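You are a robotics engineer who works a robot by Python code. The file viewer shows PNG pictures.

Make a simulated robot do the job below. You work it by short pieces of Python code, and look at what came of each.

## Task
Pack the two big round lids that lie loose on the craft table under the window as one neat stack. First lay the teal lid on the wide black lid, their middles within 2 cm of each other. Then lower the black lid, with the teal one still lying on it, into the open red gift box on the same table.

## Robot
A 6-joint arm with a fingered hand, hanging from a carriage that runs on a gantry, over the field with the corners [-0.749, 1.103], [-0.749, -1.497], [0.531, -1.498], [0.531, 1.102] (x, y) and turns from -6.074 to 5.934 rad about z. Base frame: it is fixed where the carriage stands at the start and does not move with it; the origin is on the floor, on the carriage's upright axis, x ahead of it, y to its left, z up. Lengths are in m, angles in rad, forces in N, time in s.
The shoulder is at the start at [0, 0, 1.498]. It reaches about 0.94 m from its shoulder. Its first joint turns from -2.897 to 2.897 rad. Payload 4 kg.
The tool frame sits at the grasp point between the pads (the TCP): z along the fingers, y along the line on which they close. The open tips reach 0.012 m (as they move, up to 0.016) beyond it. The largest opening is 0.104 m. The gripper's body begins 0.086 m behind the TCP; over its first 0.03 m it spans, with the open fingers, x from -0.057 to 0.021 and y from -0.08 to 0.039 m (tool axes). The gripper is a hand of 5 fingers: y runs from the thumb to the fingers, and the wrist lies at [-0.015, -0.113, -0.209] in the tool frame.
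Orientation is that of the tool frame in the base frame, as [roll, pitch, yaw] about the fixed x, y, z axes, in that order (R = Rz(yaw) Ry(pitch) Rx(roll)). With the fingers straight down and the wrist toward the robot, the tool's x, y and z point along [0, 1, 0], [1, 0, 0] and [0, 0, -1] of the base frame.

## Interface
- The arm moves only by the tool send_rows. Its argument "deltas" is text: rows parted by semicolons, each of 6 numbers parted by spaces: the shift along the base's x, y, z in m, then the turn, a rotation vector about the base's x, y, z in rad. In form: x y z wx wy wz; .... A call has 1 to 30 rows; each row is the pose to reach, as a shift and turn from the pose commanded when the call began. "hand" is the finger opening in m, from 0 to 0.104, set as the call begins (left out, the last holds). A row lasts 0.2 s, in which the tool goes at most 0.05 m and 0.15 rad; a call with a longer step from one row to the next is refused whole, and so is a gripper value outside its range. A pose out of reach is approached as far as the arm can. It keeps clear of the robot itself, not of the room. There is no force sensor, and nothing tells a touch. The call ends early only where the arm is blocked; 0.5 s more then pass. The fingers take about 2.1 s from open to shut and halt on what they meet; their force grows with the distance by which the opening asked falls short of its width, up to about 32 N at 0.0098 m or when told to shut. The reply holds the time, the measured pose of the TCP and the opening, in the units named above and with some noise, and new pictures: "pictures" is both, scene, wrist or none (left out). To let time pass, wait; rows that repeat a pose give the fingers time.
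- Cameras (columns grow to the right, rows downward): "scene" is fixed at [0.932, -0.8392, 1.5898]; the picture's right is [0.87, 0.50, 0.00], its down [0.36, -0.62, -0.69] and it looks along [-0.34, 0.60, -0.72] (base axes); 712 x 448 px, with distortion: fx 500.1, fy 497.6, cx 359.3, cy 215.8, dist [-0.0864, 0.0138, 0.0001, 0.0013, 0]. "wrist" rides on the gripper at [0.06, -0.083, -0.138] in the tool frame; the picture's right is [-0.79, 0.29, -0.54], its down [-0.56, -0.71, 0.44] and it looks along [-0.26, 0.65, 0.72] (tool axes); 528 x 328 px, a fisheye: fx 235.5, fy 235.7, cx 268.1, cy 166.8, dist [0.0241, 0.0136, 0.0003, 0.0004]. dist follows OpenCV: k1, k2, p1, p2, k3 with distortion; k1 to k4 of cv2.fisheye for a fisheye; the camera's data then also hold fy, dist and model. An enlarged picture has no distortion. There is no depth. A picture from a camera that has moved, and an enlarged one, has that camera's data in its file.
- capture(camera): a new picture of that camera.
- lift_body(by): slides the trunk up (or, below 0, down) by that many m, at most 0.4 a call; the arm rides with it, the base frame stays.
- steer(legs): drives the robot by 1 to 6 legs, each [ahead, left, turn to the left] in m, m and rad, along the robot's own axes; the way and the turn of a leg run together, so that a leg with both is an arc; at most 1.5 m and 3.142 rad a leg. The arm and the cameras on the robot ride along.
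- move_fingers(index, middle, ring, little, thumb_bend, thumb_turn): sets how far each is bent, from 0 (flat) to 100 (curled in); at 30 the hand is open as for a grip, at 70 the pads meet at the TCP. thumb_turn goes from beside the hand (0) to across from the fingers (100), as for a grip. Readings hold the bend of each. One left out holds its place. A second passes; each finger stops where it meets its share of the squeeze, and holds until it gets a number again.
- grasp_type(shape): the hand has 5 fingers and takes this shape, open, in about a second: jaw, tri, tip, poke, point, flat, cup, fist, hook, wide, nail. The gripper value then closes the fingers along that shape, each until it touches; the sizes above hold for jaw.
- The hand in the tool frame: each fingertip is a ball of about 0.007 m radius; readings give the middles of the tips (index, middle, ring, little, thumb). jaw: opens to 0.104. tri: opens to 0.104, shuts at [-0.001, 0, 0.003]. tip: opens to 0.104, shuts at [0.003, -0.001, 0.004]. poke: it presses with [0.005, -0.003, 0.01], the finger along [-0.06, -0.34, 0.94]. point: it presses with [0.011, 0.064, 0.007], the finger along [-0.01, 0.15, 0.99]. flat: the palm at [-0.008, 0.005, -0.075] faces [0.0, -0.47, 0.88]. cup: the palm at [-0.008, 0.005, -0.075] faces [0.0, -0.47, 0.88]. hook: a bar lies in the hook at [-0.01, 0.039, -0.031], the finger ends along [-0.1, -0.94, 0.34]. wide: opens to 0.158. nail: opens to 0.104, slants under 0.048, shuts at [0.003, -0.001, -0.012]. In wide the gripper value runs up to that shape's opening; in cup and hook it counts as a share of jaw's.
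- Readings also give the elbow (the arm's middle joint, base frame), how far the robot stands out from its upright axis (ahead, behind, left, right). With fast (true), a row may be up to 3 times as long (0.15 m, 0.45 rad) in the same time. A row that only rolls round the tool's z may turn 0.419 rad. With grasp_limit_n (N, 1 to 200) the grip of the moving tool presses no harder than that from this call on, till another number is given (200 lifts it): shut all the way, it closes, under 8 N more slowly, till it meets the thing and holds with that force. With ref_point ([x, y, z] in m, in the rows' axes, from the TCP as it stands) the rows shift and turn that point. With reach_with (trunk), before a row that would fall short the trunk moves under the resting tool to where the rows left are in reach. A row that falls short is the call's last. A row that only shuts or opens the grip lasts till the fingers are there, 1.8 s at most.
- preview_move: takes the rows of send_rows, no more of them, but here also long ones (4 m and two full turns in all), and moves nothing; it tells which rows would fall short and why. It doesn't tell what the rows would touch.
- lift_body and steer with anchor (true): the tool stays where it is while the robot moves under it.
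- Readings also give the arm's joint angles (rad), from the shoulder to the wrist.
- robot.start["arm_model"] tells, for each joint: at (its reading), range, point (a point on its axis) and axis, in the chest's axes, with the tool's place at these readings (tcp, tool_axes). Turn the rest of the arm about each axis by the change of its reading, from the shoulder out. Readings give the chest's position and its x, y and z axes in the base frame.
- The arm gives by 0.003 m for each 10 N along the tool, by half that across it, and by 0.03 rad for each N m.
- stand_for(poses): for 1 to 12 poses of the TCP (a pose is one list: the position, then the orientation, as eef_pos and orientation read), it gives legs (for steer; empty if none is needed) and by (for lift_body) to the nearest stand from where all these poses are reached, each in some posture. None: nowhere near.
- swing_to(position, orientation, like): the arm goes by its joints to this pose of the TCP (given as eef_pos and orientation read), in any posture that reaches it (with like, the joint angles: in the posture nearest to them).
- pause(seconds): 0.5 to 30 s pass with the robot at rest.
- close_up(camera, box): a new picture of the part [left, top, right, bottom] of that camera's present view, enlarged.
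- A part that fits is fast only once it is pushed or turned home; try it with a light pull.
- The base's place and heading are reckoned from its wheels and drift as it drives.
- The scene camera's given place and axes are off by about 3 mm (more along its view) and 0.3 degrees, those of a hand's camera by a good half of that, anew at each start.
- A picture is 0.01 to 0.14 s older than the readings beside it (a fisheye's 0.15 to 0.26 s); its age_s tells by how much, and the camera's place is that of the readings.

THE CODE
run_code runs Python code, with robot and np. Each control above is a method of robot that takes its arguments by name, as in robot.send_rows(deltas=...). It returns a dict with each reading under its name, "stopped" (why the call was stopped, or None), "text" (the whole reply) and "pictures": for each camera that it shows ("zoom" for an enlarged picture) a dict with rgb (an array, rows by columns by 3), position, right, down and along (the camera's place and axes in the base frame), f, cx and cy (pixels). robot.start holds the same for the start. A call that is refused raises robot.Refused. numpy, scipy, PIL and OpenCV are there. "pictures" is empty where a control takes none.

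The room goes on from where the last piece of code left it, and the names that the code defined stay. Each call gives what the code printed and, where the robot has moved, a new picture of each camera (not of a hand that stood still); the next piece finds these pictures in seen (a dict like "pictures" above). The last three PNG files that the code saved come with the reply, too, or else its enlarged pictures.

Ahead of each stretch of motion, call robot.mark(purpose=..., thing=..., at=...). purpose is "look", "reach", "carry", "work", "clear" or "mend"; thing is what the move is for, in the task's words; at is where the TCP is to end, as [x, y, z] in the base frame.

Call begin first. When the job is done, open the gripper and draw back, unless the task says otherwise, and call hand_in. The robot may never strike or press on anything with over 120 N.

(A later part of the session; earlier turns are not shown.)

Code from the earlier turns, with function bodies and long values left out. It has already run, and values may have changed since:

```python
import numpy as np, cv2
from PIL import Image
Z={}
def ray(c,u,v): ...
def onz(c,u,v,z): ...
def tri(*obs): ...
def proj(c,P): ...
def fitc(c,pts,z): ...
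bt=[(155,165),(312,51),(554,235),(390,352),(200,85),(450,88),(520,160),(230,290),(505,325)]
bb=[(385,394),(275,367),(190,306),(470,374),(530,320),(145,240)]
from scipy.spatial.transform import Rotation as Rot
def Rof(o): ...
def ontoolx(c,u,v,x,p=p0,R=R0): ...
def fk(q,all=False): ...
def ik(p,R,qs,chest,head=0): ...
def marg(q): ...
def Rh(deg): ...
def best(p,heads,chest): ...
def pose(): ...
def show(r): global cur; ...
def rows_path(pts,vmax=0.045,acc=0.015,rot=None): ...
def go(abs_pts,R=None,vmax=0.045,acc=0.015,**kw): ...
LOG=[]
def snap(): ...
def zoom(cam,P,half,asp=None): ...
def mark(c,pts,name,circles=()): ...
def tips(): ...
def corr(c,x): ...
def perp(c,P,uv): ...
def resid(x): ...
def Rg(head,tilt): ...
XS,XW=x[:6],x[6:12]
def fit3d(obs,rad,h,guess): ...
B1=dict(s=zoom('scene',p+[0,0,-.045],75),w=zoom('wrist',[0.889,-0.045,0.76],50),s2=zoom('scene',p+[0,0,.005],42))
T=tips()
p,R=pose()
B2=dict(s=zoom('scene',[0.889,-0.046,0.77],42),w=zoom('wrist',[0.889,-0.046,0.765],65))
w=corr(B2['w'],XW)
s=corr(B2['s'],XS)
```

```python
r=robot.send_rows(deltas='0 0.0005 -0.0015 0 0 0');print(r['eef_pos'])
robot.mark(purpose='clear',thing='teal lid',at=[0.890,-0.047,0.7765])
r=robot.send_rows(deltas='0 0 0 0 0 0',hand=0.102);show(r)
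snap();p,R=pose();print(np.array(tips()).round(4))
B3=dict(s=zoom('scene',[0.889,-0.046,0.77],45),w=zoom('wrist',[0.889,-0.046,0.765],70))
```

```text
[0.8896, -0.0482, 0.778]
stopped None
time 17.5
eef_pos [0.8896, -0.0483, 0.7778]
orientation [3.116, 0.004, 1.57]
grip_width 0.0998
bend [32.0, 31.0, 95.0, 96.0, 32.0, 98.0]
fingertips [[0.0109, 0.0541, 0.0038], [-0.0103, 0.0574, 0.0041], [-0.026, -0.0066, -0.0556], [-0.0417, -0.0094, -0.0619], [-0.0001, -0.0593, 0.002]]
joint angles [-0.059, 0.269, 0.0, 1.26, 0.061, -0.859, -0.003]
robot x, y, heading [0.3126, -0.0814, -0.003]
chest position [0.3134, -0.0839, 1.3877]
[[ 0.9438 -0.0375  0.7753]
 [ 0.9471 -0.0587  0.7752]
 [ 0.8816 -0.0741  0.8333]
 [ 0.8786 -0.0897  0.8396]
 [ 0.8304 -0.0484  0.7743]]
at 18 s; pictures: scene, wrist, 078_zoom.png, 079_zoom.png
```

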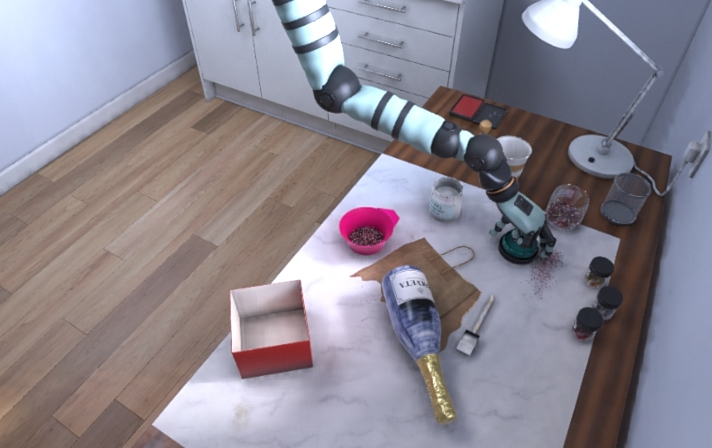

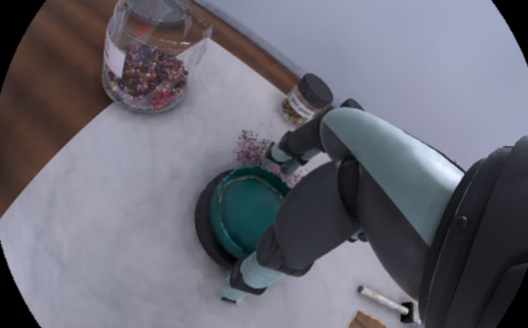

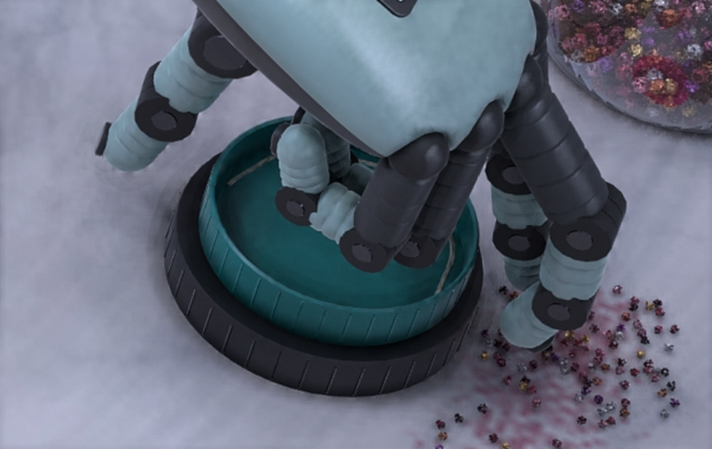

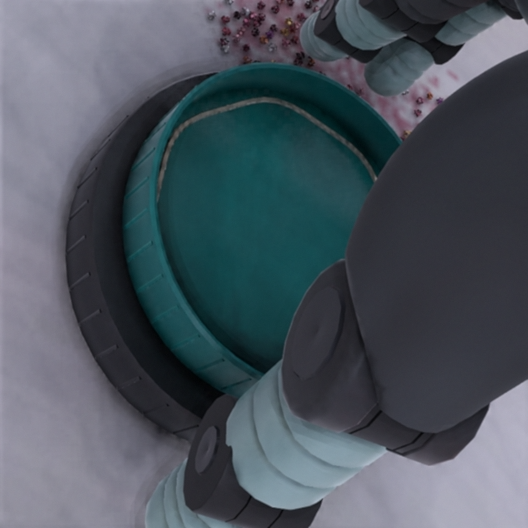

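```python
w=corr(B3['w'],XW);s=corr(B3['s'],XS)
print('teal',fit3d([(w,[(122,225),(135,293),(170,352),(225,395),(132,165)],0),(w,[(149,205),(164,278),(205,337),(262,374),(165,122),(215,76),(270,63),(340,85),(400,138)],1),
     (s,[(213,185),(245,250),(310,293),(375,306),(445,290),(478,232),(468,198),(285,117),(235,140)],1),(s,[(199,222),(228,288),(290,333),(355,346),(415,335)],0)],.0366,.0146,[.89,-.047,.765]))
print('black',fit3d([(w,[(66,255),(83,335),(125,397),(180,438),(73,200)],0),(w,[(215,73),(180,82),(145,105)],1),
     (s,[(163,252),(192,325),(265,379),(345,396),(420,379),(465,335)],0),(s,[(175,215),(205,290),(275,343),(345,361),(415,349)],1)],.0427,.0138,[.889,-.046,.751]))
print('teal s',fitc(s,[(199,222),(228,288),(290,333),(355,346),(415,335)],.7645),fitc(s,[(213,185),(245,250),(310,293),(375,306),(445,290),(478,232),(468,198),(285,117),(235,140)],.779))
print('black s',fitc(s,[(163,252),(192,325),(265,379),(345,396),(420,379),(465,335)],.7507))
T=tips()
for P,uv in((T[4],(132,145)),(T[1],(526,322))): print(perp(s,P,uv).round(4))
print([ontoolx(s,u,v,x,p,R) for (u,v,x) in [(165,120,-.009),(218,50,-.011),(132,145,0),(526,322,-.0103),(560,312,-.018),(581,240,-.019),(362,251,-.055),(297,207,-.052),(420,155,-.05)]])
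```

```text
teal (array([ 0.8903, -0.0467,  0.7661]), array([-2. ,  0.3]), np.float64(0.002))
black (array([ 0.8893, -0.0463,  0.7511]), array([-0.4, -0.9]), np.float64(0.0014))
teal s (array([ 0.8899, -0.0458,  0.0364]), np.float64(0.0005)) (array([ 0.8901, -0.0436,  0.0359]), np.float64(0.0006))
black s (array([ 0.889 , -0.0465,  0.0427]), np.float64(0.0004))
[-0.      0.0016]
[0.001  0.0022]
[array([-0.009 , -0.0513, -0.0231]), array([-0.011 , -0.0422, -0.0573]), array([ 0.    , -0.0597, -0.0001]), array([-0.0103,  0.0556,  0.0016]), array([-0.018 ,  0.0628, -0.0145]), array([-0.019 ,  0.0612, -0.0437]), array([-0.055 ,  0.0125, -0.0485]), array([-0.052 , -0.0066, -0.0525]), array([-0.05  ,  0.0182, -0.0836])]
at 18 s; pictures: none, as the robot has not moved
```

```python
robot.mark(purpose='reach',thing='black lid',at=[0.890,-0.0463,0.765])
r=robot.send_rows(deltas='0.0002 0.001 -0.004 0 0 0; 0.0005 0.002 -0.009 0 0 0; 0.0005 0.002 -0.0125 0 0 0');show(r)
snap();p,R=pose();print(np.array(tips()).round(4))
B4=dict(s=zoom('scene',[0.889,-0.046,0.77],45),w=zoom('wrist',[0.889,-0.046,0.765],80))
mark(corr(B4['s'],XS),tips(),'a.png',[(0.889,-0.0463,.7645,.0427)])
mark(corr(B4['w'],XW),tips(),'b.png',[(0.889,-0.0463,.7645,.0427),(0.889,-0.0463,.7507,.0427)])
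```

```text
stopped None
time 18.5
eef_pos [0.89, -0.0457, 0.766]
orientation [3.116, 0.004, 1.57]
grip_width 0.0997
bend [31.0, 31.0, 95.0, 96.0, 32.0, 98.0]
fingertips [[0.0116, 0.0559, 0.0044], [-0.0103, 0.0574, 0.0041], [-0.0257, -0.0067, -0.0547], [-0.0417, -0.0094, -0.0619], [-0.0001, -0.0593, 0.002]]
joint angles [-0.065, 0.279, 0.0, 1.206, 0.061, -0.817, 0.002]
robot x, y, heading [0.3126, -0.0814, -0.003]
chest position [0.3133, -0.0839, 1.3877]
[[ 0.946  -0.0342  0.763 ]
 [ 0.9475 -0.0561  0.7634]
 [ 0.8819 -0.0712  0.8206]
 [ 0.879  -0.0871  0.8278]
 [ 0.8308 -0.0458  0.7625]]
at 19 s; pictures: scene, wrist, a.png, b.png
```

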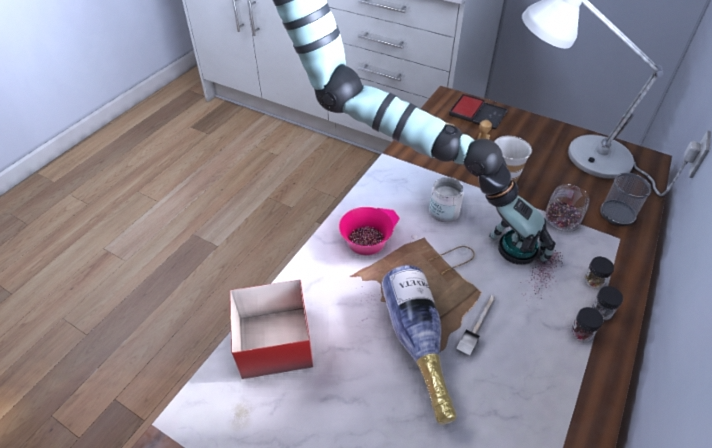

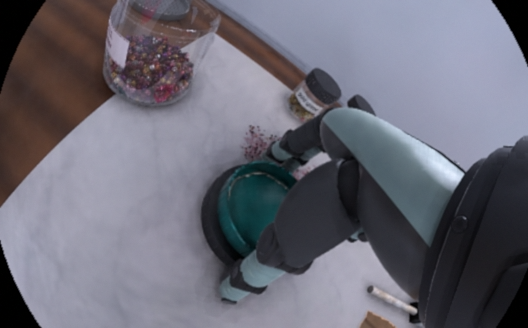

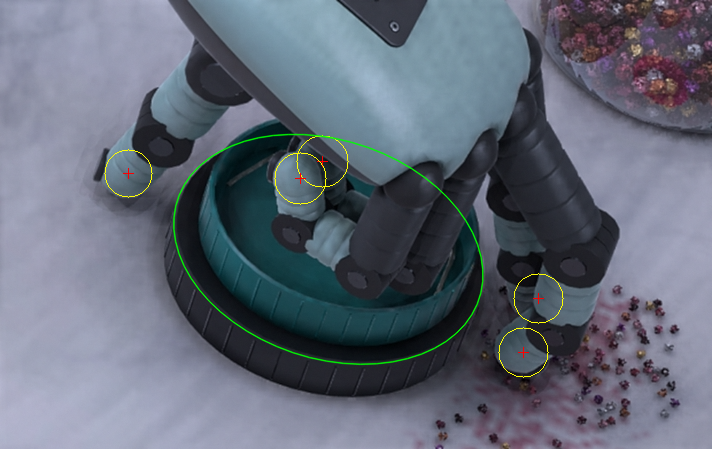

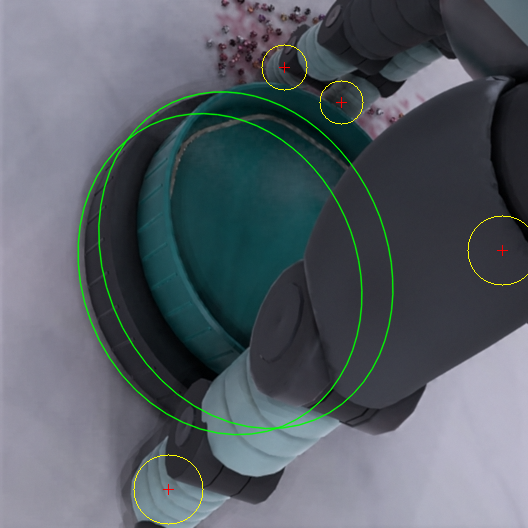

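```python
r=robot.send_rows(deltas='0 -0.0005 -0.002 0 0 0');cur=dict(r);print(r['eef_pos'],np.array(tips()).round(4)[[0,1,4]])
zt=np.array(tips())[[0,1,4],2]
if zt.min()>0.7598 and zt.max()<0.7628:
    r=robot.send_rows(deltas='0 0 0 0 0 0',hand=0.0,grasp_limit_n=10);show(r)
snap();p,R=pose();print(np.array(tips()).round(4))
B5=dict(s=zoom('scene',[0.889,-0.046,0.77],42),w=zoom('wrist',[0.889,-0.046,0.765],75))
```

```text
[0.8896, -0.0477, 0.763] [[ 0.9456 -0.0362  0.76  ]
 [ 0.9471 -0.0581  0.7604]
 [ 0.8304 -0.0478  0.7595]]
[[ 0.9456 -0.0362  0.76  ]
 [ 0.9471 -0.0581  0.7604]
 [ 0.8815 -0.0732  0.8176]
 [ 0.8786 -0.0891  0.8248]
 [ 0.8304 -0.0478  0.7595]]
at 19 s; pictures: scene, wrist, 090_zoom.png, 091_zoom.png
```

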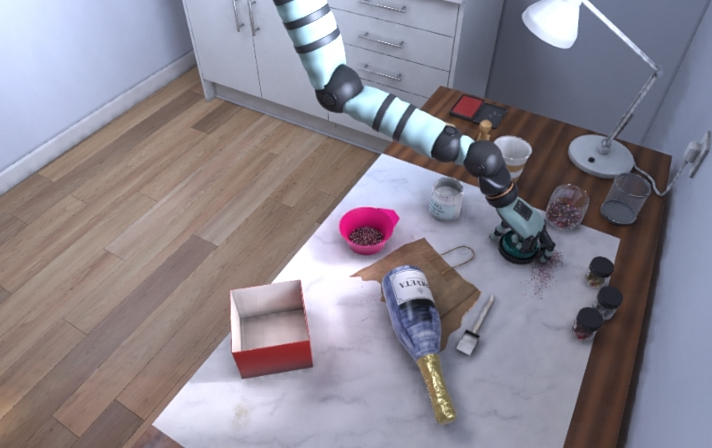

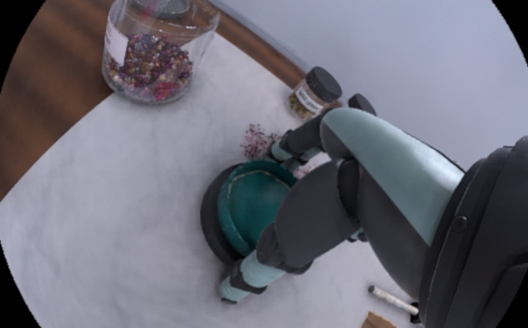

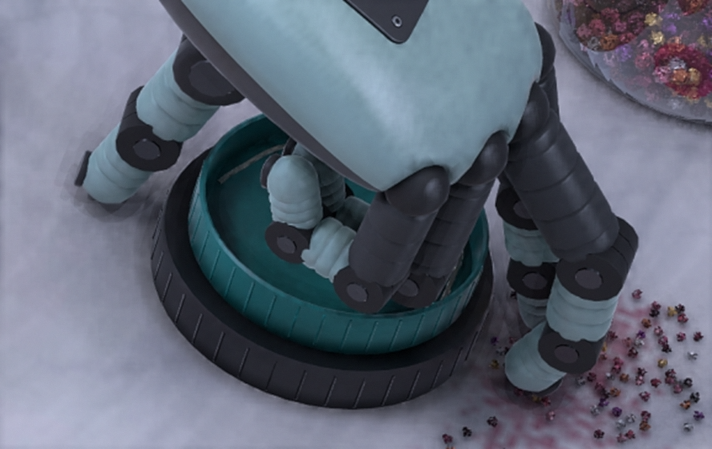

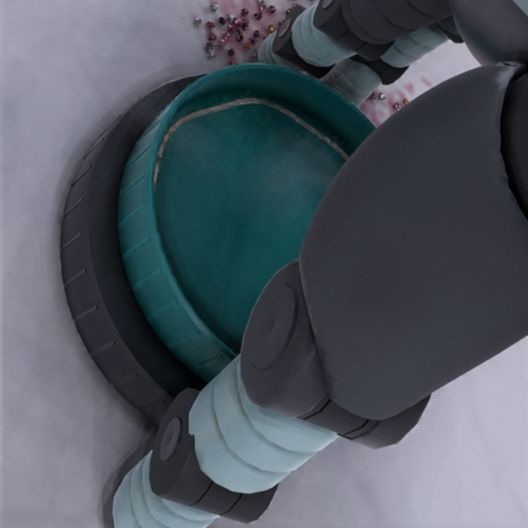

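```python
row='0 0.0005 0.001 0 0 0'
r=robot.send_rows(deltas='; '.join([row]*6),hand=0.0,grasp_limit_n=10);show(r)
snap();p,R=pose();print(np.array(tips()).round(4))
B6=dict(s=zoom('scene',[0.889,-0.046,0.77],42),w=zoom('wrist',[0.889,-0.046,0.765],75))
```

```text
stopped None
time 21.1
eef_pos [0.8908, -0.0459, 0.7644]
orientation [3.116, 0.004, 1.57]
grip_width 0.0847
bend [35.0, 37.0, 98.0, 99.0, 40.0, 99.0]
fingertips [[0.0103, 0.0505, 0.0049], [-0.01, 0.0503, 0.0039], [-0.0257, -0.007, -0.06], [-0.0419, -0.0082, -0.0659], [-0.0005, -0.0446, 0.0031]]
joint angles [-0.063, 0.281, 0.0, 1.201, 0.059, -0.812, 0.002]
robot x, y, heading [0.3126, -0.0814, -0.003]
chest position [0.3134, -0.0839, 1.3878]
[[ 0.9414 -0.0357  0.7608]
 [ 0.9412 -0.056   0.7618]
 [ 0.8822 -0.0714  0.8243]
 [ 0.8809 -0.0875  0.8302]
 [ 0.8463 -0.0464  0.7602]]
at 21 s; pictures: scene, wrist, 096_zoom.png, 097_zoom.png
```

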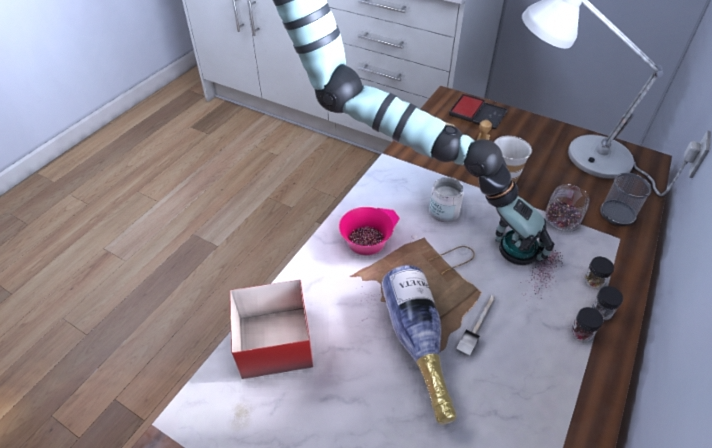

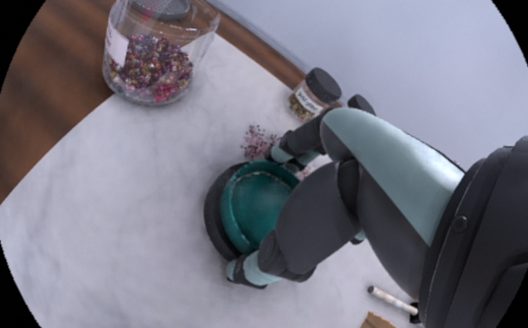

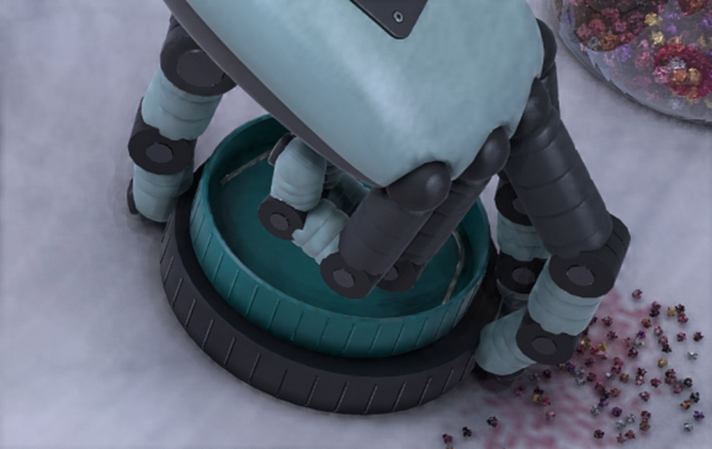

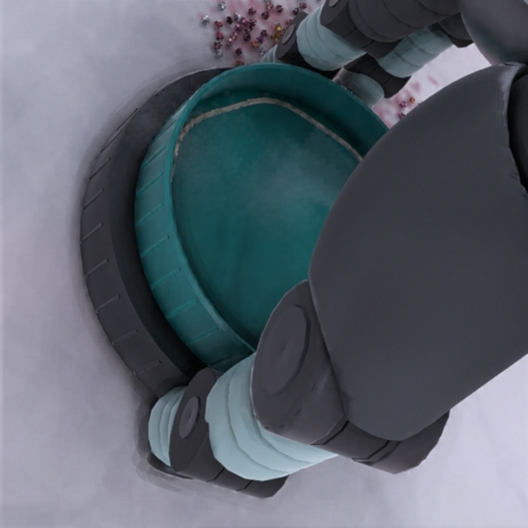

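```python
robot.mark(purpose='carry',thing='black lid with the teal lid on it',at=[0.553,-0.498,0.767])
zs=[0.003,0.008,0.016,0.028,0.045,0.065,0.085,0.102,0.115,0.124,0.128]
r=robot.send_rows(deltas='; '.join('0 0 %.4f 0 0 0'%z for z in zs));show(r)
snap();p,R=pose();print(np.array(tips()).round(4))
C1=dict(s=zoom('scene',p+[0,0,.005],48),w=zoom('wrist',p,75),box=zoom('scene',[0.56,-0.499,0.81],85))
```

```text
stopped None
time 24.1
eef_pos [0.8902, -0.0468, 0.8902]
orientation [3.116, 0.004, 1.57]
grip_width 0.0832
bend [36.0, 37.0, 100.0, 100.0, 41.0, 99.0]
fingertips [[0.0103, 0.0505, 0.0049], [-0.01, 0.0491, 0.0042], [-0.0268, -0.0045, -0.0662], [-0.0438, -0.0073, -0.0696], [-0.0005, -0.0446, 0.0031]]
joint angles [-0.077, 0.281, 0.0, 1.595, 0.14, -1.204, -0.073]
robot x, y, heading [0.3126, -0.0814, -0.003]
chest position [0.3133, -0.0839, 1.3877]
[[ 0.9408 -0.0366  0.8866]
 [ 0.9394 -0.0569  0.8873]
 [ 0.884  -0.0733  0.9564]
 [ 0.8811 -0.0903  0.9598]
 [ 0.8457 -0.0473  0.886 ]]
at 24 s; pictures: scene, wrist, 102_zoom.png, 103_zoom.png, 104_zoom.png
```

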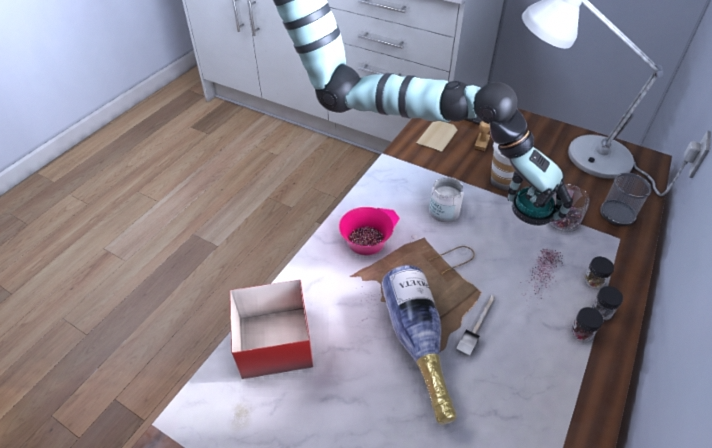

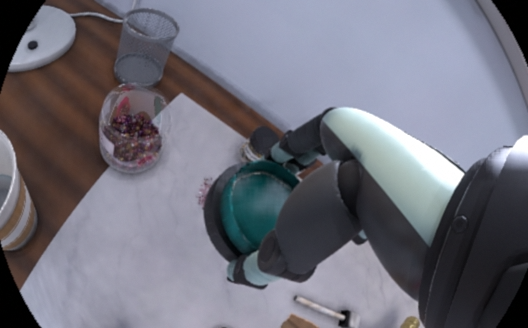

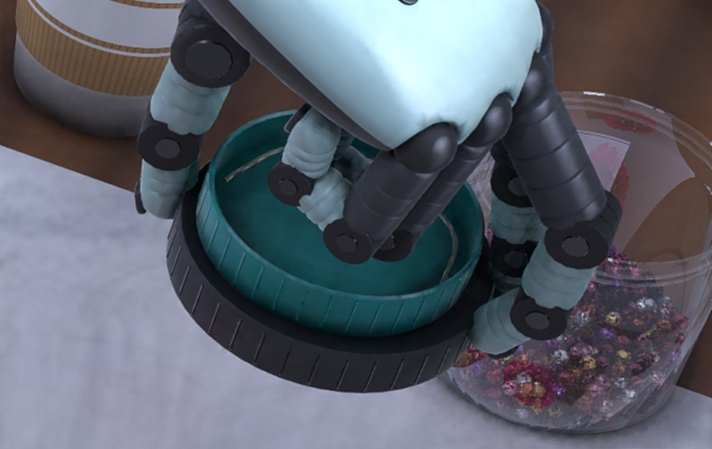

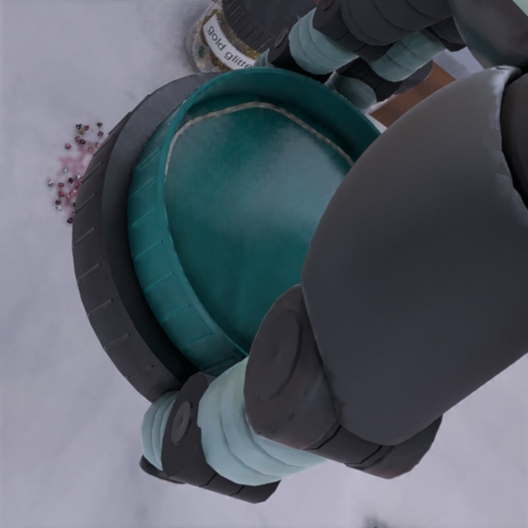

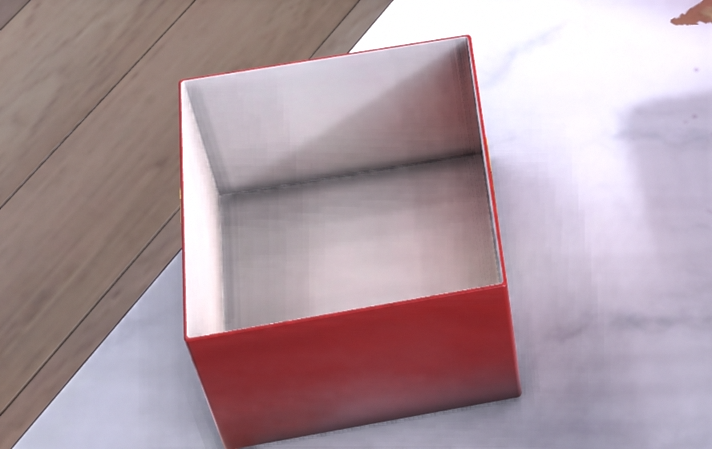

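```python
s=corr(C1['box'],XS)
for h in(.095,.097,.099):print(h,[onz(s,u,v,.7505+h)[:2].round(4) for u,v in[(186,340),(506,285),(470,35),(179,81)]])
print(onz(s,521,396,.7505).round(4),[onz(s,219,194,z).round(4) for z in(.752,.754,.757)],[onz(s,482,154,z).round(4) for z in(.752,.754,.757)])
w=corr(C1['w'],XW);s=corr(C1['s'],XS)
print('black',fit3d([(w,[(72,235),(85,310),(120,370),(150,400),(82,185)],0),(w,[(200,73),(160,88),(128,112)],1),
     (s,[(166,250),(190,315),(265,371),(360,392),(430,377),(465,350)],0),(s,[(180,215),(205,282),(275,333),(360,355),(430,342)],1)],.0427,.0138,p+[.003,0,-.014]))
print('teal',fit3d([(w,[(127,220),(140,285),(172,343),(200,372),(135,165)],0),(w,[(158,190),(170,260),(205,317),(245,356),(175,118),(215,78),(268,67),(335,88),(378,128)],1),
     (s,[(210,178),(240,238),(305,283),(385,298),(450,281),(485,222),(472,185),(285,111),(235,132)],1),(s,[(196,215),(222,278),(290,324),(365,337),(425,326)],0)],.0366,.0146,p+[0,0,0]),p)
def hand_spheres(op):
    return np.array([[0,-.0446-op,.003,.0095],[0,-.042-.7*op,-.023,.011],[0,-.038-.3*op,-.058,.014],[0,-.04,-.08,.017],
    [.0105,.0505+op*.6,.005,.009],[.011,.058+op*.5,-.016,.011],[.011,.056+op*.3,-.042,.012],[.011,.03,-.083,.012],
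    [-.01,.049+op*.6,.004,.009],[-.01,.060+op*.5,-.0145,.011],[-.01,.060+op*.3,-.044,.012],
    [-.03,.016,-.04,.011],[-.03,.028,-.08,.012],[-.047,.010,-.048,.011],[-.049,.02,-.084,.011],[-.05,-.005,-.082,.009],[0,.003,.007,.0427]])
BC=np.array([0.5606,-0.4985]);BA=np.radians(40.9);HW=0.0628
def clear(xy,head,op=0.008,tilt=1.5):
    S=hand_spheres(op);P=(Rg(head,tilt)@S[:,:3].T).T[:,:2]+xy-BC
    a=P@[np.cos(BA),np.sin(BA)];b=P@[-np.sin(BA),np.cos(BA)]
    return HW-np.maximum(abs(a),abs(b))-S[:,3]
for hd in(-12,-8,-4,0,4,8):
    b=max(((clear(BC+[dx,dy],hd).min(),dx,dy) for dx in np.arange(-.02,.005,.001) for dy in np.arange(-.01,.015,.001)))
    print(hd,np.round(b,4),clear(BC+b[1:],hd).round(3))
```

```text
0.095 [array([ 0.553 , -0.5893]), array([ 0.6511, -0.5048]), array([ 0.5663, -0.4067]), array([ 0.4681, -0.4921])]
0.097 [array([ 0.554, -0.59 ]), array([ 0.6518, -0.5056]), array([ 0.5673, -0.4079]), array([ 0.4693, -0.4931])]
0.099 [array([ 0.555 , -0.5906]), array([ 0.6526, -0.5065]), array([ 0.5683, -0.409 ]), array([ 0.4706, -0.494 ])]
[ 0.6516 -0.5052  0.7505] [array([ 0.4693, -0.4906,  0.752 ]), array([ 0.4704, -0.4914,  0.754 ]), array([ 0.472 , -0.4926,  0.757 ])] [array([ 0.566 , -0.4093,  0.752 ]), array([ 0.5669, -0.4103,  0.754 ]), array([ 0.5682, -0.4118,  0.757 ])]
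black (array([ 0.8922, -0.0466,  0.8785]), array([ 0.9, -0.6]), np.float64(0.0014))
teal (array([ 0.8911, -0.0472,  0.8936]), array([1. , 0.7]), np.float64(0.0012)) [ 0.8902 -0.0468  0.8902]
-12 [ 0.0032 -0.009   0.003 ] [0.003 0.005 0.007 0.004 0.017 0.011 0.012 0.03  0.013 0.003 0.004 0.03  0.02  0.015 0.016 0.005 0.014]
-8 [ 0.0055 -0.008   0.004 ] [0.005 0.007 0.009 0.006 0.013 0.006 0.008 0.028 0.015 0.006 0.006 0.029 0.02  0.019 0.014 0.008 0.014]
-4 [ 0.0067 -0.01    0.002 ] [0.008 0.01  0.011 0.008 0.013 0.007 0.009 0.03  0.017 0.008 0.009 0.028 0.019 0.019 0.013 0.007 0.014]
0 [ 0.0058 -0.012   0.002 ] [0.006 0.008 0.009 0.006 0.013 0.006 0.008 0.03  0.02  0.012 0.013 0.029 0.021 0.02  0.012 0.008 0.013]
4 [ 0.0036 -0.011   0.001 ] [0.004 0.006 0.008 0.004 0.011 0.004 0.006 0.03  0.021 0.014 0.014 0.027 0.019 0.017 0.01  0.01  0.014]
8 [ 0.0017 -0.01   -0.    ] [0.002 0.004 0.006 0.003 0.009 0.002 0.004 0.029 0.022 0.011 0.012 0.025 0.018 0.014 0.008 0.013 0.015]
at 24 s; pictures: none, as the robot has not moved
```

```python
robot.mark(purpose='carry',thing='black lid with the teal lid on it',at=[0.5516,-0.4965,0.767])
r=robot.steer(legs=[[-0.340,-0.455,0]]);show(r)
snap();p,R=pose();print(np.array(tips()).round(4))
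C2=dict(s=zoom('scene',[0.556,-0.499,0.86],90),w=zoom('wrist',[0.556,-0.499,0.85],110),s2=zoom('scene',p+[0,0,.005],60))
```

```text
stopped None
time 27.4
eef_pos [0.5418, -0.5025, 0.892]
orientation [3.116, 0.005, 1.551]
grip_width 0.0838
bend [35.0, 38.0, 100.0, 100.0, 41.0, 99.0]
fingertips [[0.0099, 0.0495, 0.0062], [-0.01, 0.0491, 0.0042], [-0.0274, -0.0041, -0.0657], [-0.0431, -0.0068, -0.071], [-0.0005, -0.0446, 0.0031]]
joint angles [-0.077, 0.281, 0.0, 1.593, 0.14, -1.203, -0.073]
robot x, y, heading [-0.041, -0.5289, -0.02]
chest position [-0.0362, -0.5293, 1.3882]
[[ 0.5916 -0.4936  0.887 ]
 [ 0.5908 -0.5135  0.8891]
 [ 0.5355 -0.5295  0.9577]
 [ 0.5323 -0.5451  0.963 ]
 [ 0.4973 -0.5021  0.8878]]
at 27 s; pictures: scene, wrist, 109_zoom.png, 110_zoom.png, 111_zoom.png
```

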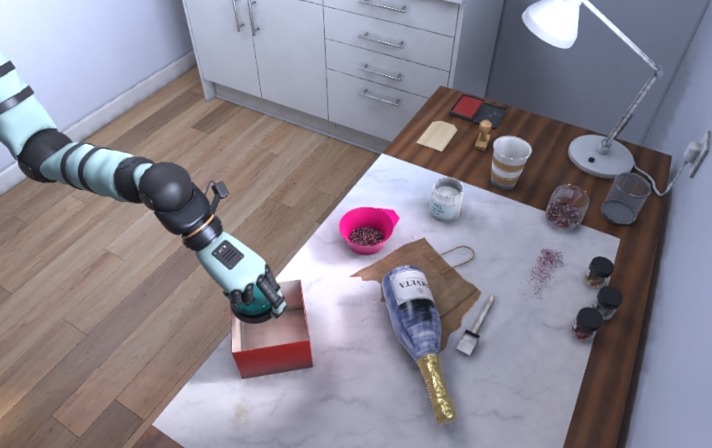

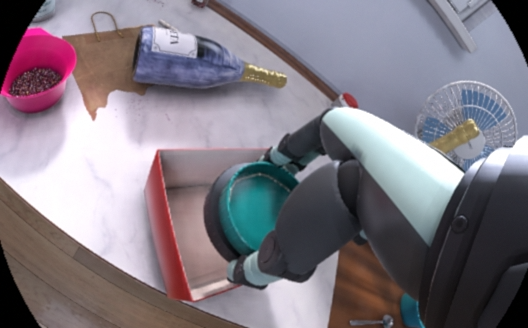

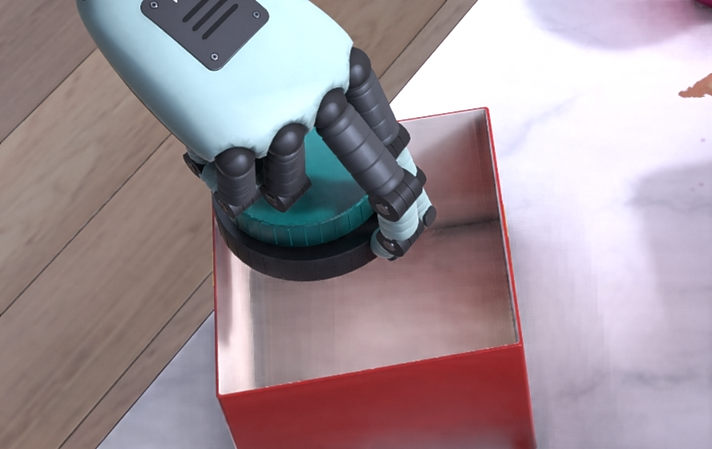

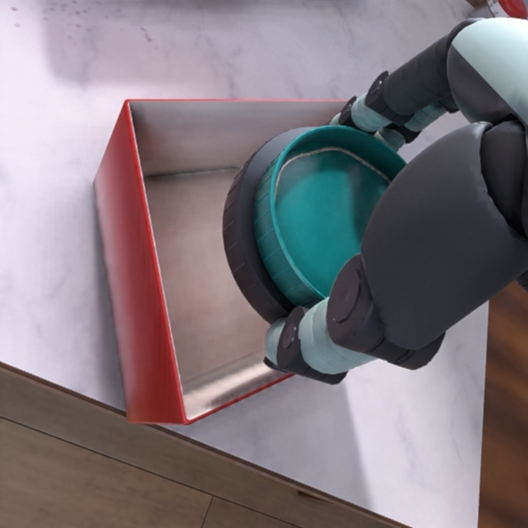

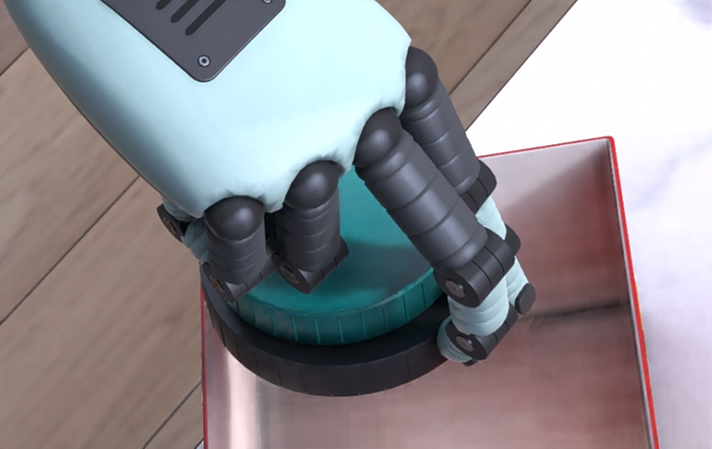

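```python
w=corr(C2['w'],XW);s=corr(C2['s2'],XS)
for h in(.845,.8475,.85):
    a,b,c_,d=[onz(w,u,v,h)[:2] for u,v in[(126,99),(186,425),(340,100),(292,376)]]
    print(h,a.round(4),b.round(4),np.linalg.norm(a-b).round(4),[round(np.degrees(np.arctan2(*(e)[::-1])),1) for e in(a-b,c_-a,d-b)])
print('bottom',onz(w,94,182,.7505).round(4),onz(w,127,422,.7505).round(4),'inner',[onz(w,145,176,z).round(4) for z in(.752,.754)])
print('black in scene frame',fitc(s,[(215,325),(255,372),(330,396),(400,385),(440,362)],p[2]-.0118),fitc(s,[(205,272),(230,322),(280,354),(340,364),(400,353),(440,328)],p[2]-.0118+.0138),p)
T=tips()
print('mid tip',perp(s,T[1],(460,340)).round(4))
def boxdraw(c,name,cen,ang,hw=0.0648,top=0.8475):
    im=np.ascontiguousarray(c['rgb']).copy();e1=np.array([np.cos(ang),np.sin(ang)]);e2=np.array([-e1[1],e1[0]])
    for z in(top,):
        q=proj(c,np.array([[*(cen+hw*(i*e1+j*e2)),z] for i,j in[(1,1),(1,-1),(-1,-1),(-1,1)]]))
        cv2.polylines(im,[np.round(q*8).astype(np.int32)],True,(0,255,0),1,cv2.LINE_AA,3)
    p,R=pose()
    for S in hand_spheres(0)[:-1]:
        P=p+R@S[:3];u,v=proj(c,P)[0];d=np.dot(P-c['position'],c['along'])
        cv2.circle(im,(int(round(u)),int(round(v))),int(round(c['f']*S[3]/d)),(255,255,0),1)
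    Image.fromarray(im).save(name)
boxdraw(w,'a.png',BC,BA);boxdraw(corr(C2['s'],XS),'b.png',BC,BA)
```

```text
0.845 [ 0.5711 -0.4058] [ 0.4703 -0.4931] 0.1333 [np.float64(40.9), np.float64(-49.5), np.float64(-49.4)]
0.8475 [ 0.5696 -0.4063] [ 0.4701 -0.4924] 0.1315 [np.float64(40.9), np.float64(-49.5), np.float64(-49.4)]
0.85 [ 0.568  -0.4067] [ 0.47   -0.4917] 0.1297 [np.float64(40.9), np.float64(-49.5), np.float64(-49.4)]
bottom [ 0.5685 -0.4063  0.7505] [ 0.4694 -0.4908  0.7505] inner [array([ 0.5869, -0.4279,  0.752 ]), array([ 0.586, -0.428,  0.754])]
black in scene frame (array([ 0.5455, -0.5042,  0.0425]), np.float64(0.0003)) (array([ 0.5454, -0.5019,  0.0427]), np.float64(0.0006)) [ 0.5418 -0.5025  0.892 ]
mid tip [-0.0002  0.0006]
at 27 s; pictures: a.png, b.png
```

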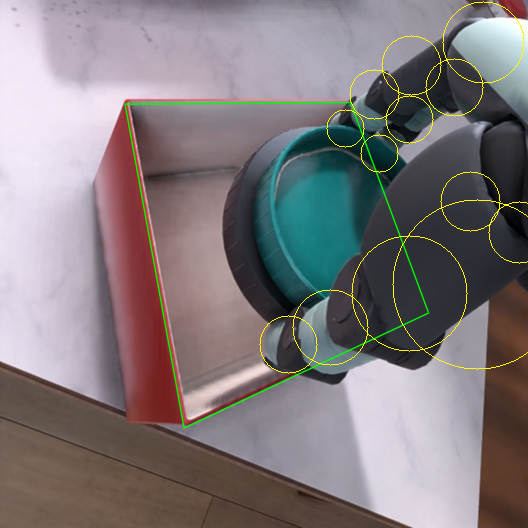

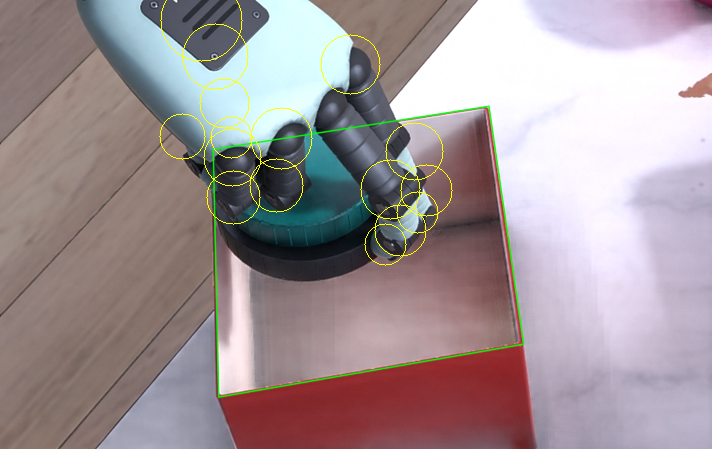

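```python
RB=Rg(-3,1.5);p,R=pose()
tgt=np.array([0.5515,-0.4968]);rot=Rot.from_matrix(RB@R.T).as_rotvec();print(rot)
d=tgt-p[:2]
seq=[(0.35,0.889),(0.8,0.882),(1,0.872),(1,0.858),(1,0.842),(1,0.826),(1,0.811),(1,0.799),(1,0.791),(1,0.787)]
rows='; '.join('%.5f %.5f %.5f %.5f %.5f %.5f'%(*(d*a),z-p[2],*(rot*a)) for a,z in seq)
r=robot.send_rows(deltas=rows);show(r)
snap();p,R=pose();print(clear(p[:2],np.degrees(cur['orientation'][2])-90).round(3))
C3=dict(s=zoom('scene',[0.556,-0.499,0.83],80),w=zoom('wrist',[0.556,-0.48,0.80],120),w2=zoom('wrist',[0.575,-0.46,0.755],60))
```

```text
[ 0.00497578 -0.00076729 -0.03256201]
stopped None
time 29.7
eef_pos [0.5525, -0.4971, 0.7859]
orientation [3.113, -0.002, 1.518]
grip_width 0.0838
bend [35.0, 38.0, 100.0, 100.0, 41.0, 99.0]
fingertips [[0.0099, 0.0495, 0.0062], [-0.01, 0.0491, 0.0042], [-0.0274, -0.0041, -0.0657], [-0.0431, -0.0068, -0.071], [-0.0005, -0.0446, 0.0031]]
joint angles [-0.087, 0.304, 0.0, 1.234, 0.112, -0.864, 0.009]
robot x, y, heading [-0.0412, -0.5292, -0.02]
chest position [-0.0364, -0.5297, 1.3882]
[0.01  0.012 0.013 0.01  0.012 0.005 0.007 0.028 0.016 0.007 0.007 0.026 0.018 0.018 0.011 0.009 0.016]
at 30 s; pictures: scene, wrist, 116_zoom.png, 117_zoom.png, 118_zoom.png
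```

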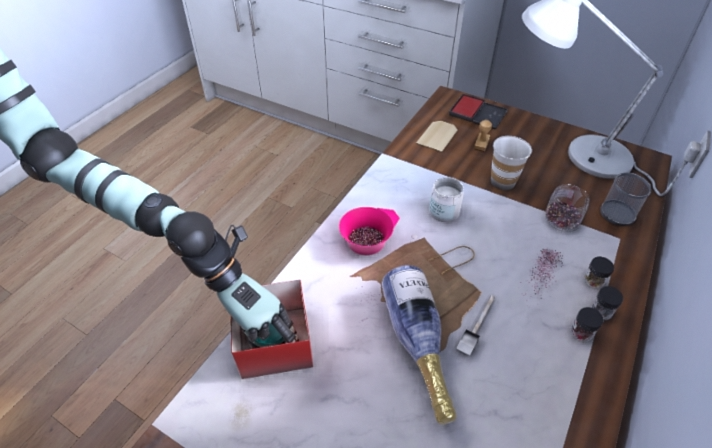

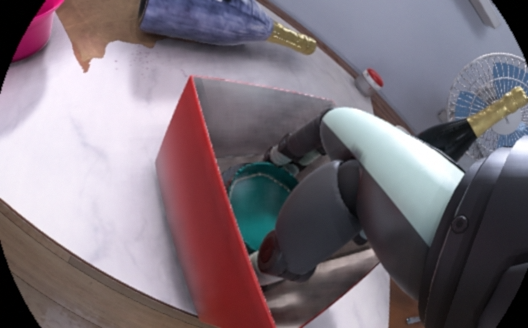

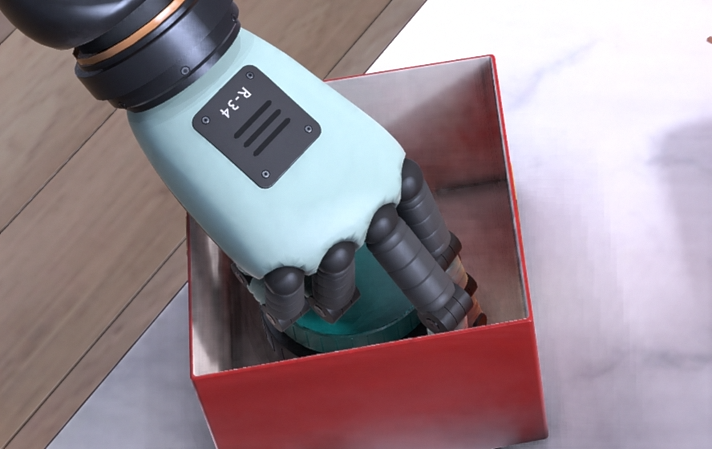

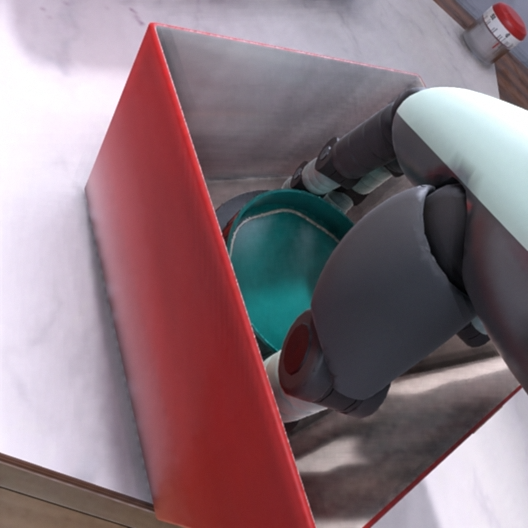

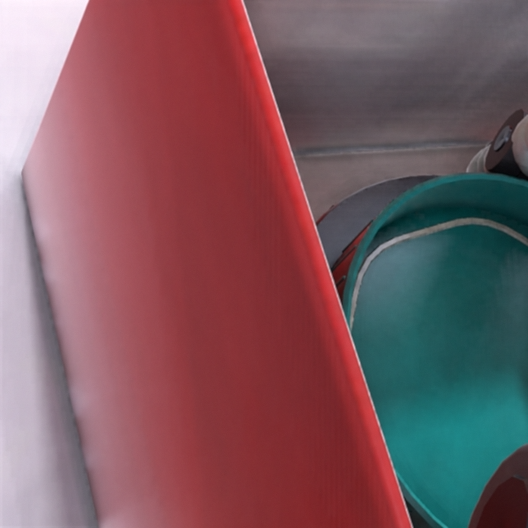

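```python
w=corr(C3['w2'],XW);ww=corr(C3['w'],XW);s=corr(C3['s'],XS)
e1=np.array([np.cos(BA),np.sin(BA)]);e2=np.array([-e1[1],e1[0]])
def loc(P): return np.array([(P[:2]-BC)@e1,(P[:2]-BC)@e2]).round(4)
print('outer bottom corner',loc(onz(w,22,172,.7505)))
for z in(.846,.848,.85):print('top',z,loc(onz(ww,151,23,z)),loc(onz(ww,159,29,z)),loc(onz(ww,418,76,z)),'scene',loc(onz(s,494,55,z)),loc(onz(s,490,58,z)),loc(onz(s,530,320,z)),loc(onz(s,191,378,z)))
for z in(.751,.753,.755,.757):print('seam',z,loc(onz(w,305,154,z)),loc(onz(w,465,147,z)),'scene',loc(onz(s,445,189,z)),loc(onz(s,500,181,z)))
```

```text
outer bottom corner [0.0631 0.0654]
top 0.846 [0.0634 0.0643] [0.0617 0.0625] [ 0.0616 -0.0608] scene [0.0645 0.065 ] [0.0626 0.0638] [ 0.0635 -0.0641] [-0.0656 -0.0637]
top 0.848 [0.0612 0.0655] [0.0595 0.0637] [ 0.0594 -0.0566] scene [0.0645 0.0635] [0.0626 0.0623] [ 0.0635 -0.0653] [-0.0653 -0.0648]
top 0.85 [0.0589 0.0666] [0.0573 0.0649] [ 0.0572 -0.0523] scene [0.0645 0.062 ] [0.0626 0.0608] [ 0.0635 -0.0664] [-0.0649 -0.066 ]
seam 0.751 [0.0628 0.0051] [ 0.0618 -0.0419] scene [0.0343 0.0657] [0.0595 0.0651]
seam 0.753 [0.0617 0.0063] [ 0.0608 -0.0401] scene [0.0344 0.0644] [0.0595 0.0638]
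seam 0.755 [0.0607 0.0075] [ 0.0597 -0.0384] scene [0.0344 0.063 ] [0.0595 0.0625]
seam 0.757 [0.0597 0.0087] [ 0.0587 -0.0367] scene [0.0345 0.0617] [0.0595 0.0611]
at 30 s; pictures: none, as the robot has not moved
```

```python
r=robot.send_rows(deltas='-0.0004 0 -0.005 0 0 0; -0.0008 0 -0.011 0 0 0; -0.001 0 -0.016 0 0 0; -0.001 0 -0.019 0 0 0; -0.001 0 -0.0205 0 0 0');show(r)
snap();p,R=pose();print(np.array(tips()).round(4))
C4=dict(s=zoom('scene',[0.556,-0.499,0.83],80),w=zoom('wrist',[0.556,-0.48,0.80],120),w2=zoom('wrist',[0.565,-0.49,0.765],55))
```

```text
stopped None
time 31.0
eef_pos [0.5512, -0.4964, 0.7675]
orientation [3.109, -0.002, 1.519]
grip_width 0.0838
bend [35.0, 38.0, 100.0, 100.0, 41.0, 99.0]
fingertips [[0.0099, 0.0495, 0.0062], [-0.01, 0.0491, 0.0042], [-0.0274, -0.0041, -0.0657], [-0.0431, -0.0068, -0.071], [-0.0005, -0.0446, 0.0031]]
joint angles [-0.089, 0.307, 0.0, 1.171, 0.106, -0.801, 0.019]
robot x, y, heading [-0.0412, -0.5292, -0.02]
chest position [-0.0363, -0.5298, 1.3883]
[[ 0.6013 -0.4891  0.7629]
 [ 0.5998 -0.5089  0.7649]
 [ 0.5435 -0.5236  0.833 ]
 [ 0.5399 -0.5391  0.8382]
 [ 0.5068 -0.4946  0.7629]]
at 31 s; pictures: scene, wrist, 123_zoom.png, 124_zoom.png, 125_zoom.png
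```

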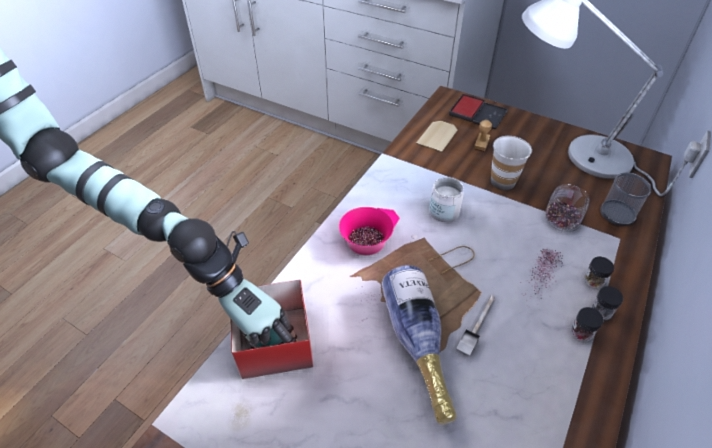

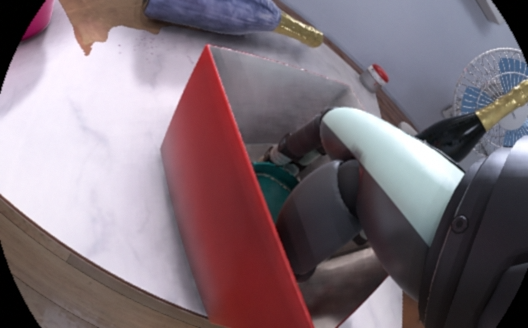

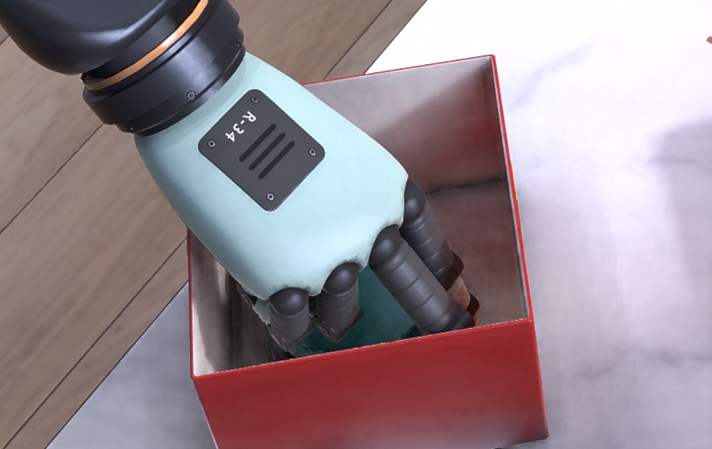

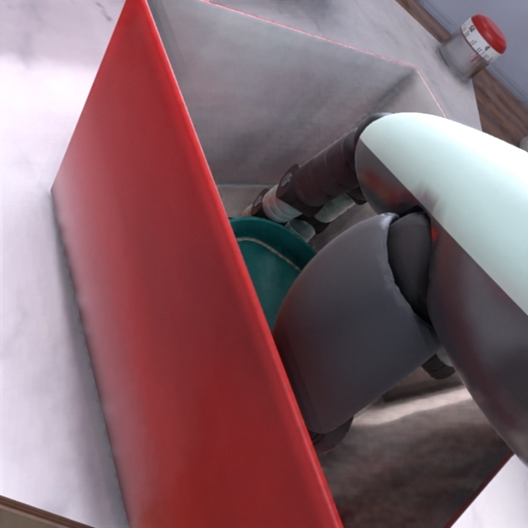

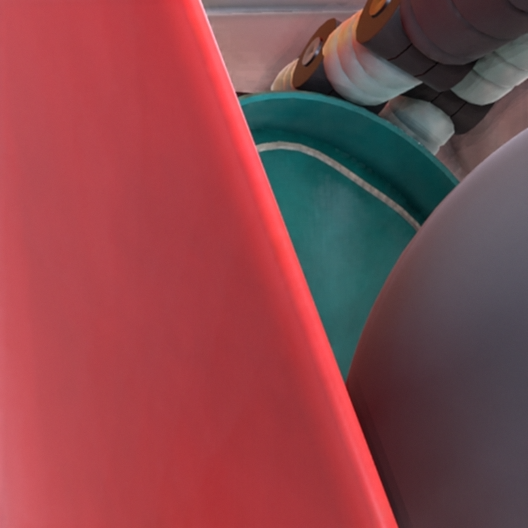

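```python
def topix(c,full,uv):
    o,d=ray(c,*uv);return proj(full,o+d*0.15)[0].round(2)
f3,f4=LOG[-2]['wrist'],LOG[-1]['wrist']
def warp(c,full):
    # resample an enlarged picture into a common view fixed to the camera
    u,v=np.meshgrid(np.linspace(-.10,.16,520),np.linspace(-.06,.14,400))
    return cv2.remap(np.ascontiguousarray(c['rgb']),(u*c['f']+c['cx']).astype('f4'),(v*c['f']+c['cy']).astype('f4'),cv2.INTER_LINEAR)
a,b=warp(C3['w2'],f3),warp(C4['w2'],f4)
Image.fromarray(np.hstack([a,b])).save('a.png')
Image.fromarray(np.dstack([a[...,1],b[...,1],b[...,1]])).save('b.png')
```

```text
at 31 s; pictures: a.png, b.png
```

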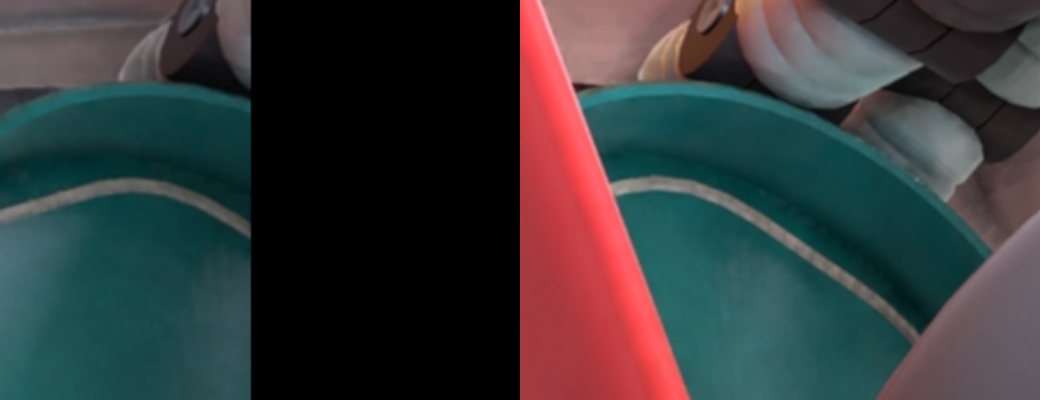

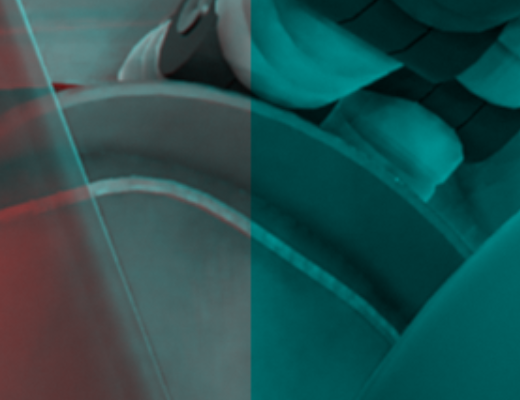

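```python
robot.mark(purpose='clear',thing='black lid with the teal lid on it',at=[0.553,-0.4966,0.93])
r=robot.send_rows(deltas='0.0005 0 0 0 0 0; 0.001 0 0 0 0 0; 0.0015 0 0 0 0 0; 0.0015 0 0 0 0 0',hand=0.097);show(r)
snap();p,R=pose();print(np.array(tips()).round(4))
C5=dict(s=zoom('scene',[0.556,-0.499,0.83],80),w2=zoom('wrist',[0.565,-0.49,0.765],55))
```

```text
stopped None
time 32.8
eef_pos [0.5528, -0.4979, 0.765]
orientation [3.113, -0.001, 1.519]
grip_width 0.0987
bend [33.0, 33.0, 95.0, 96.0, 32.0, 98.0]
fingertips [[0.0102, 0.0519, 0.0052], [-0.0097, 0.0552, 0.004], [-0.0257, -0.0077, -0.0561], [-0.0413, -0.0094, -0.0618], [-0.0001, -0.0577, 0.002]]
joint angles [-0.089, 0.312, 0.0, 1.157, 0.105, -0.796, 0.019]
robot x, y, heading [-0.0412, -0.5292, -0.02]
chest position [-0.0364, -0.5297, 1.3882]
[[ 0.6053 -0.4904  0.7613]
 [ 0.6075 -0.5104  0.7626]
 [ 0.5422 -0.5231  0.8208]
 [ 0.5395 -0.5386  0.8265]
 [ 0.4953 -0.495   0.7614]]
at 33 s; pictures: scene, wrist, 130_zoom.png, 131_zoom.png
```

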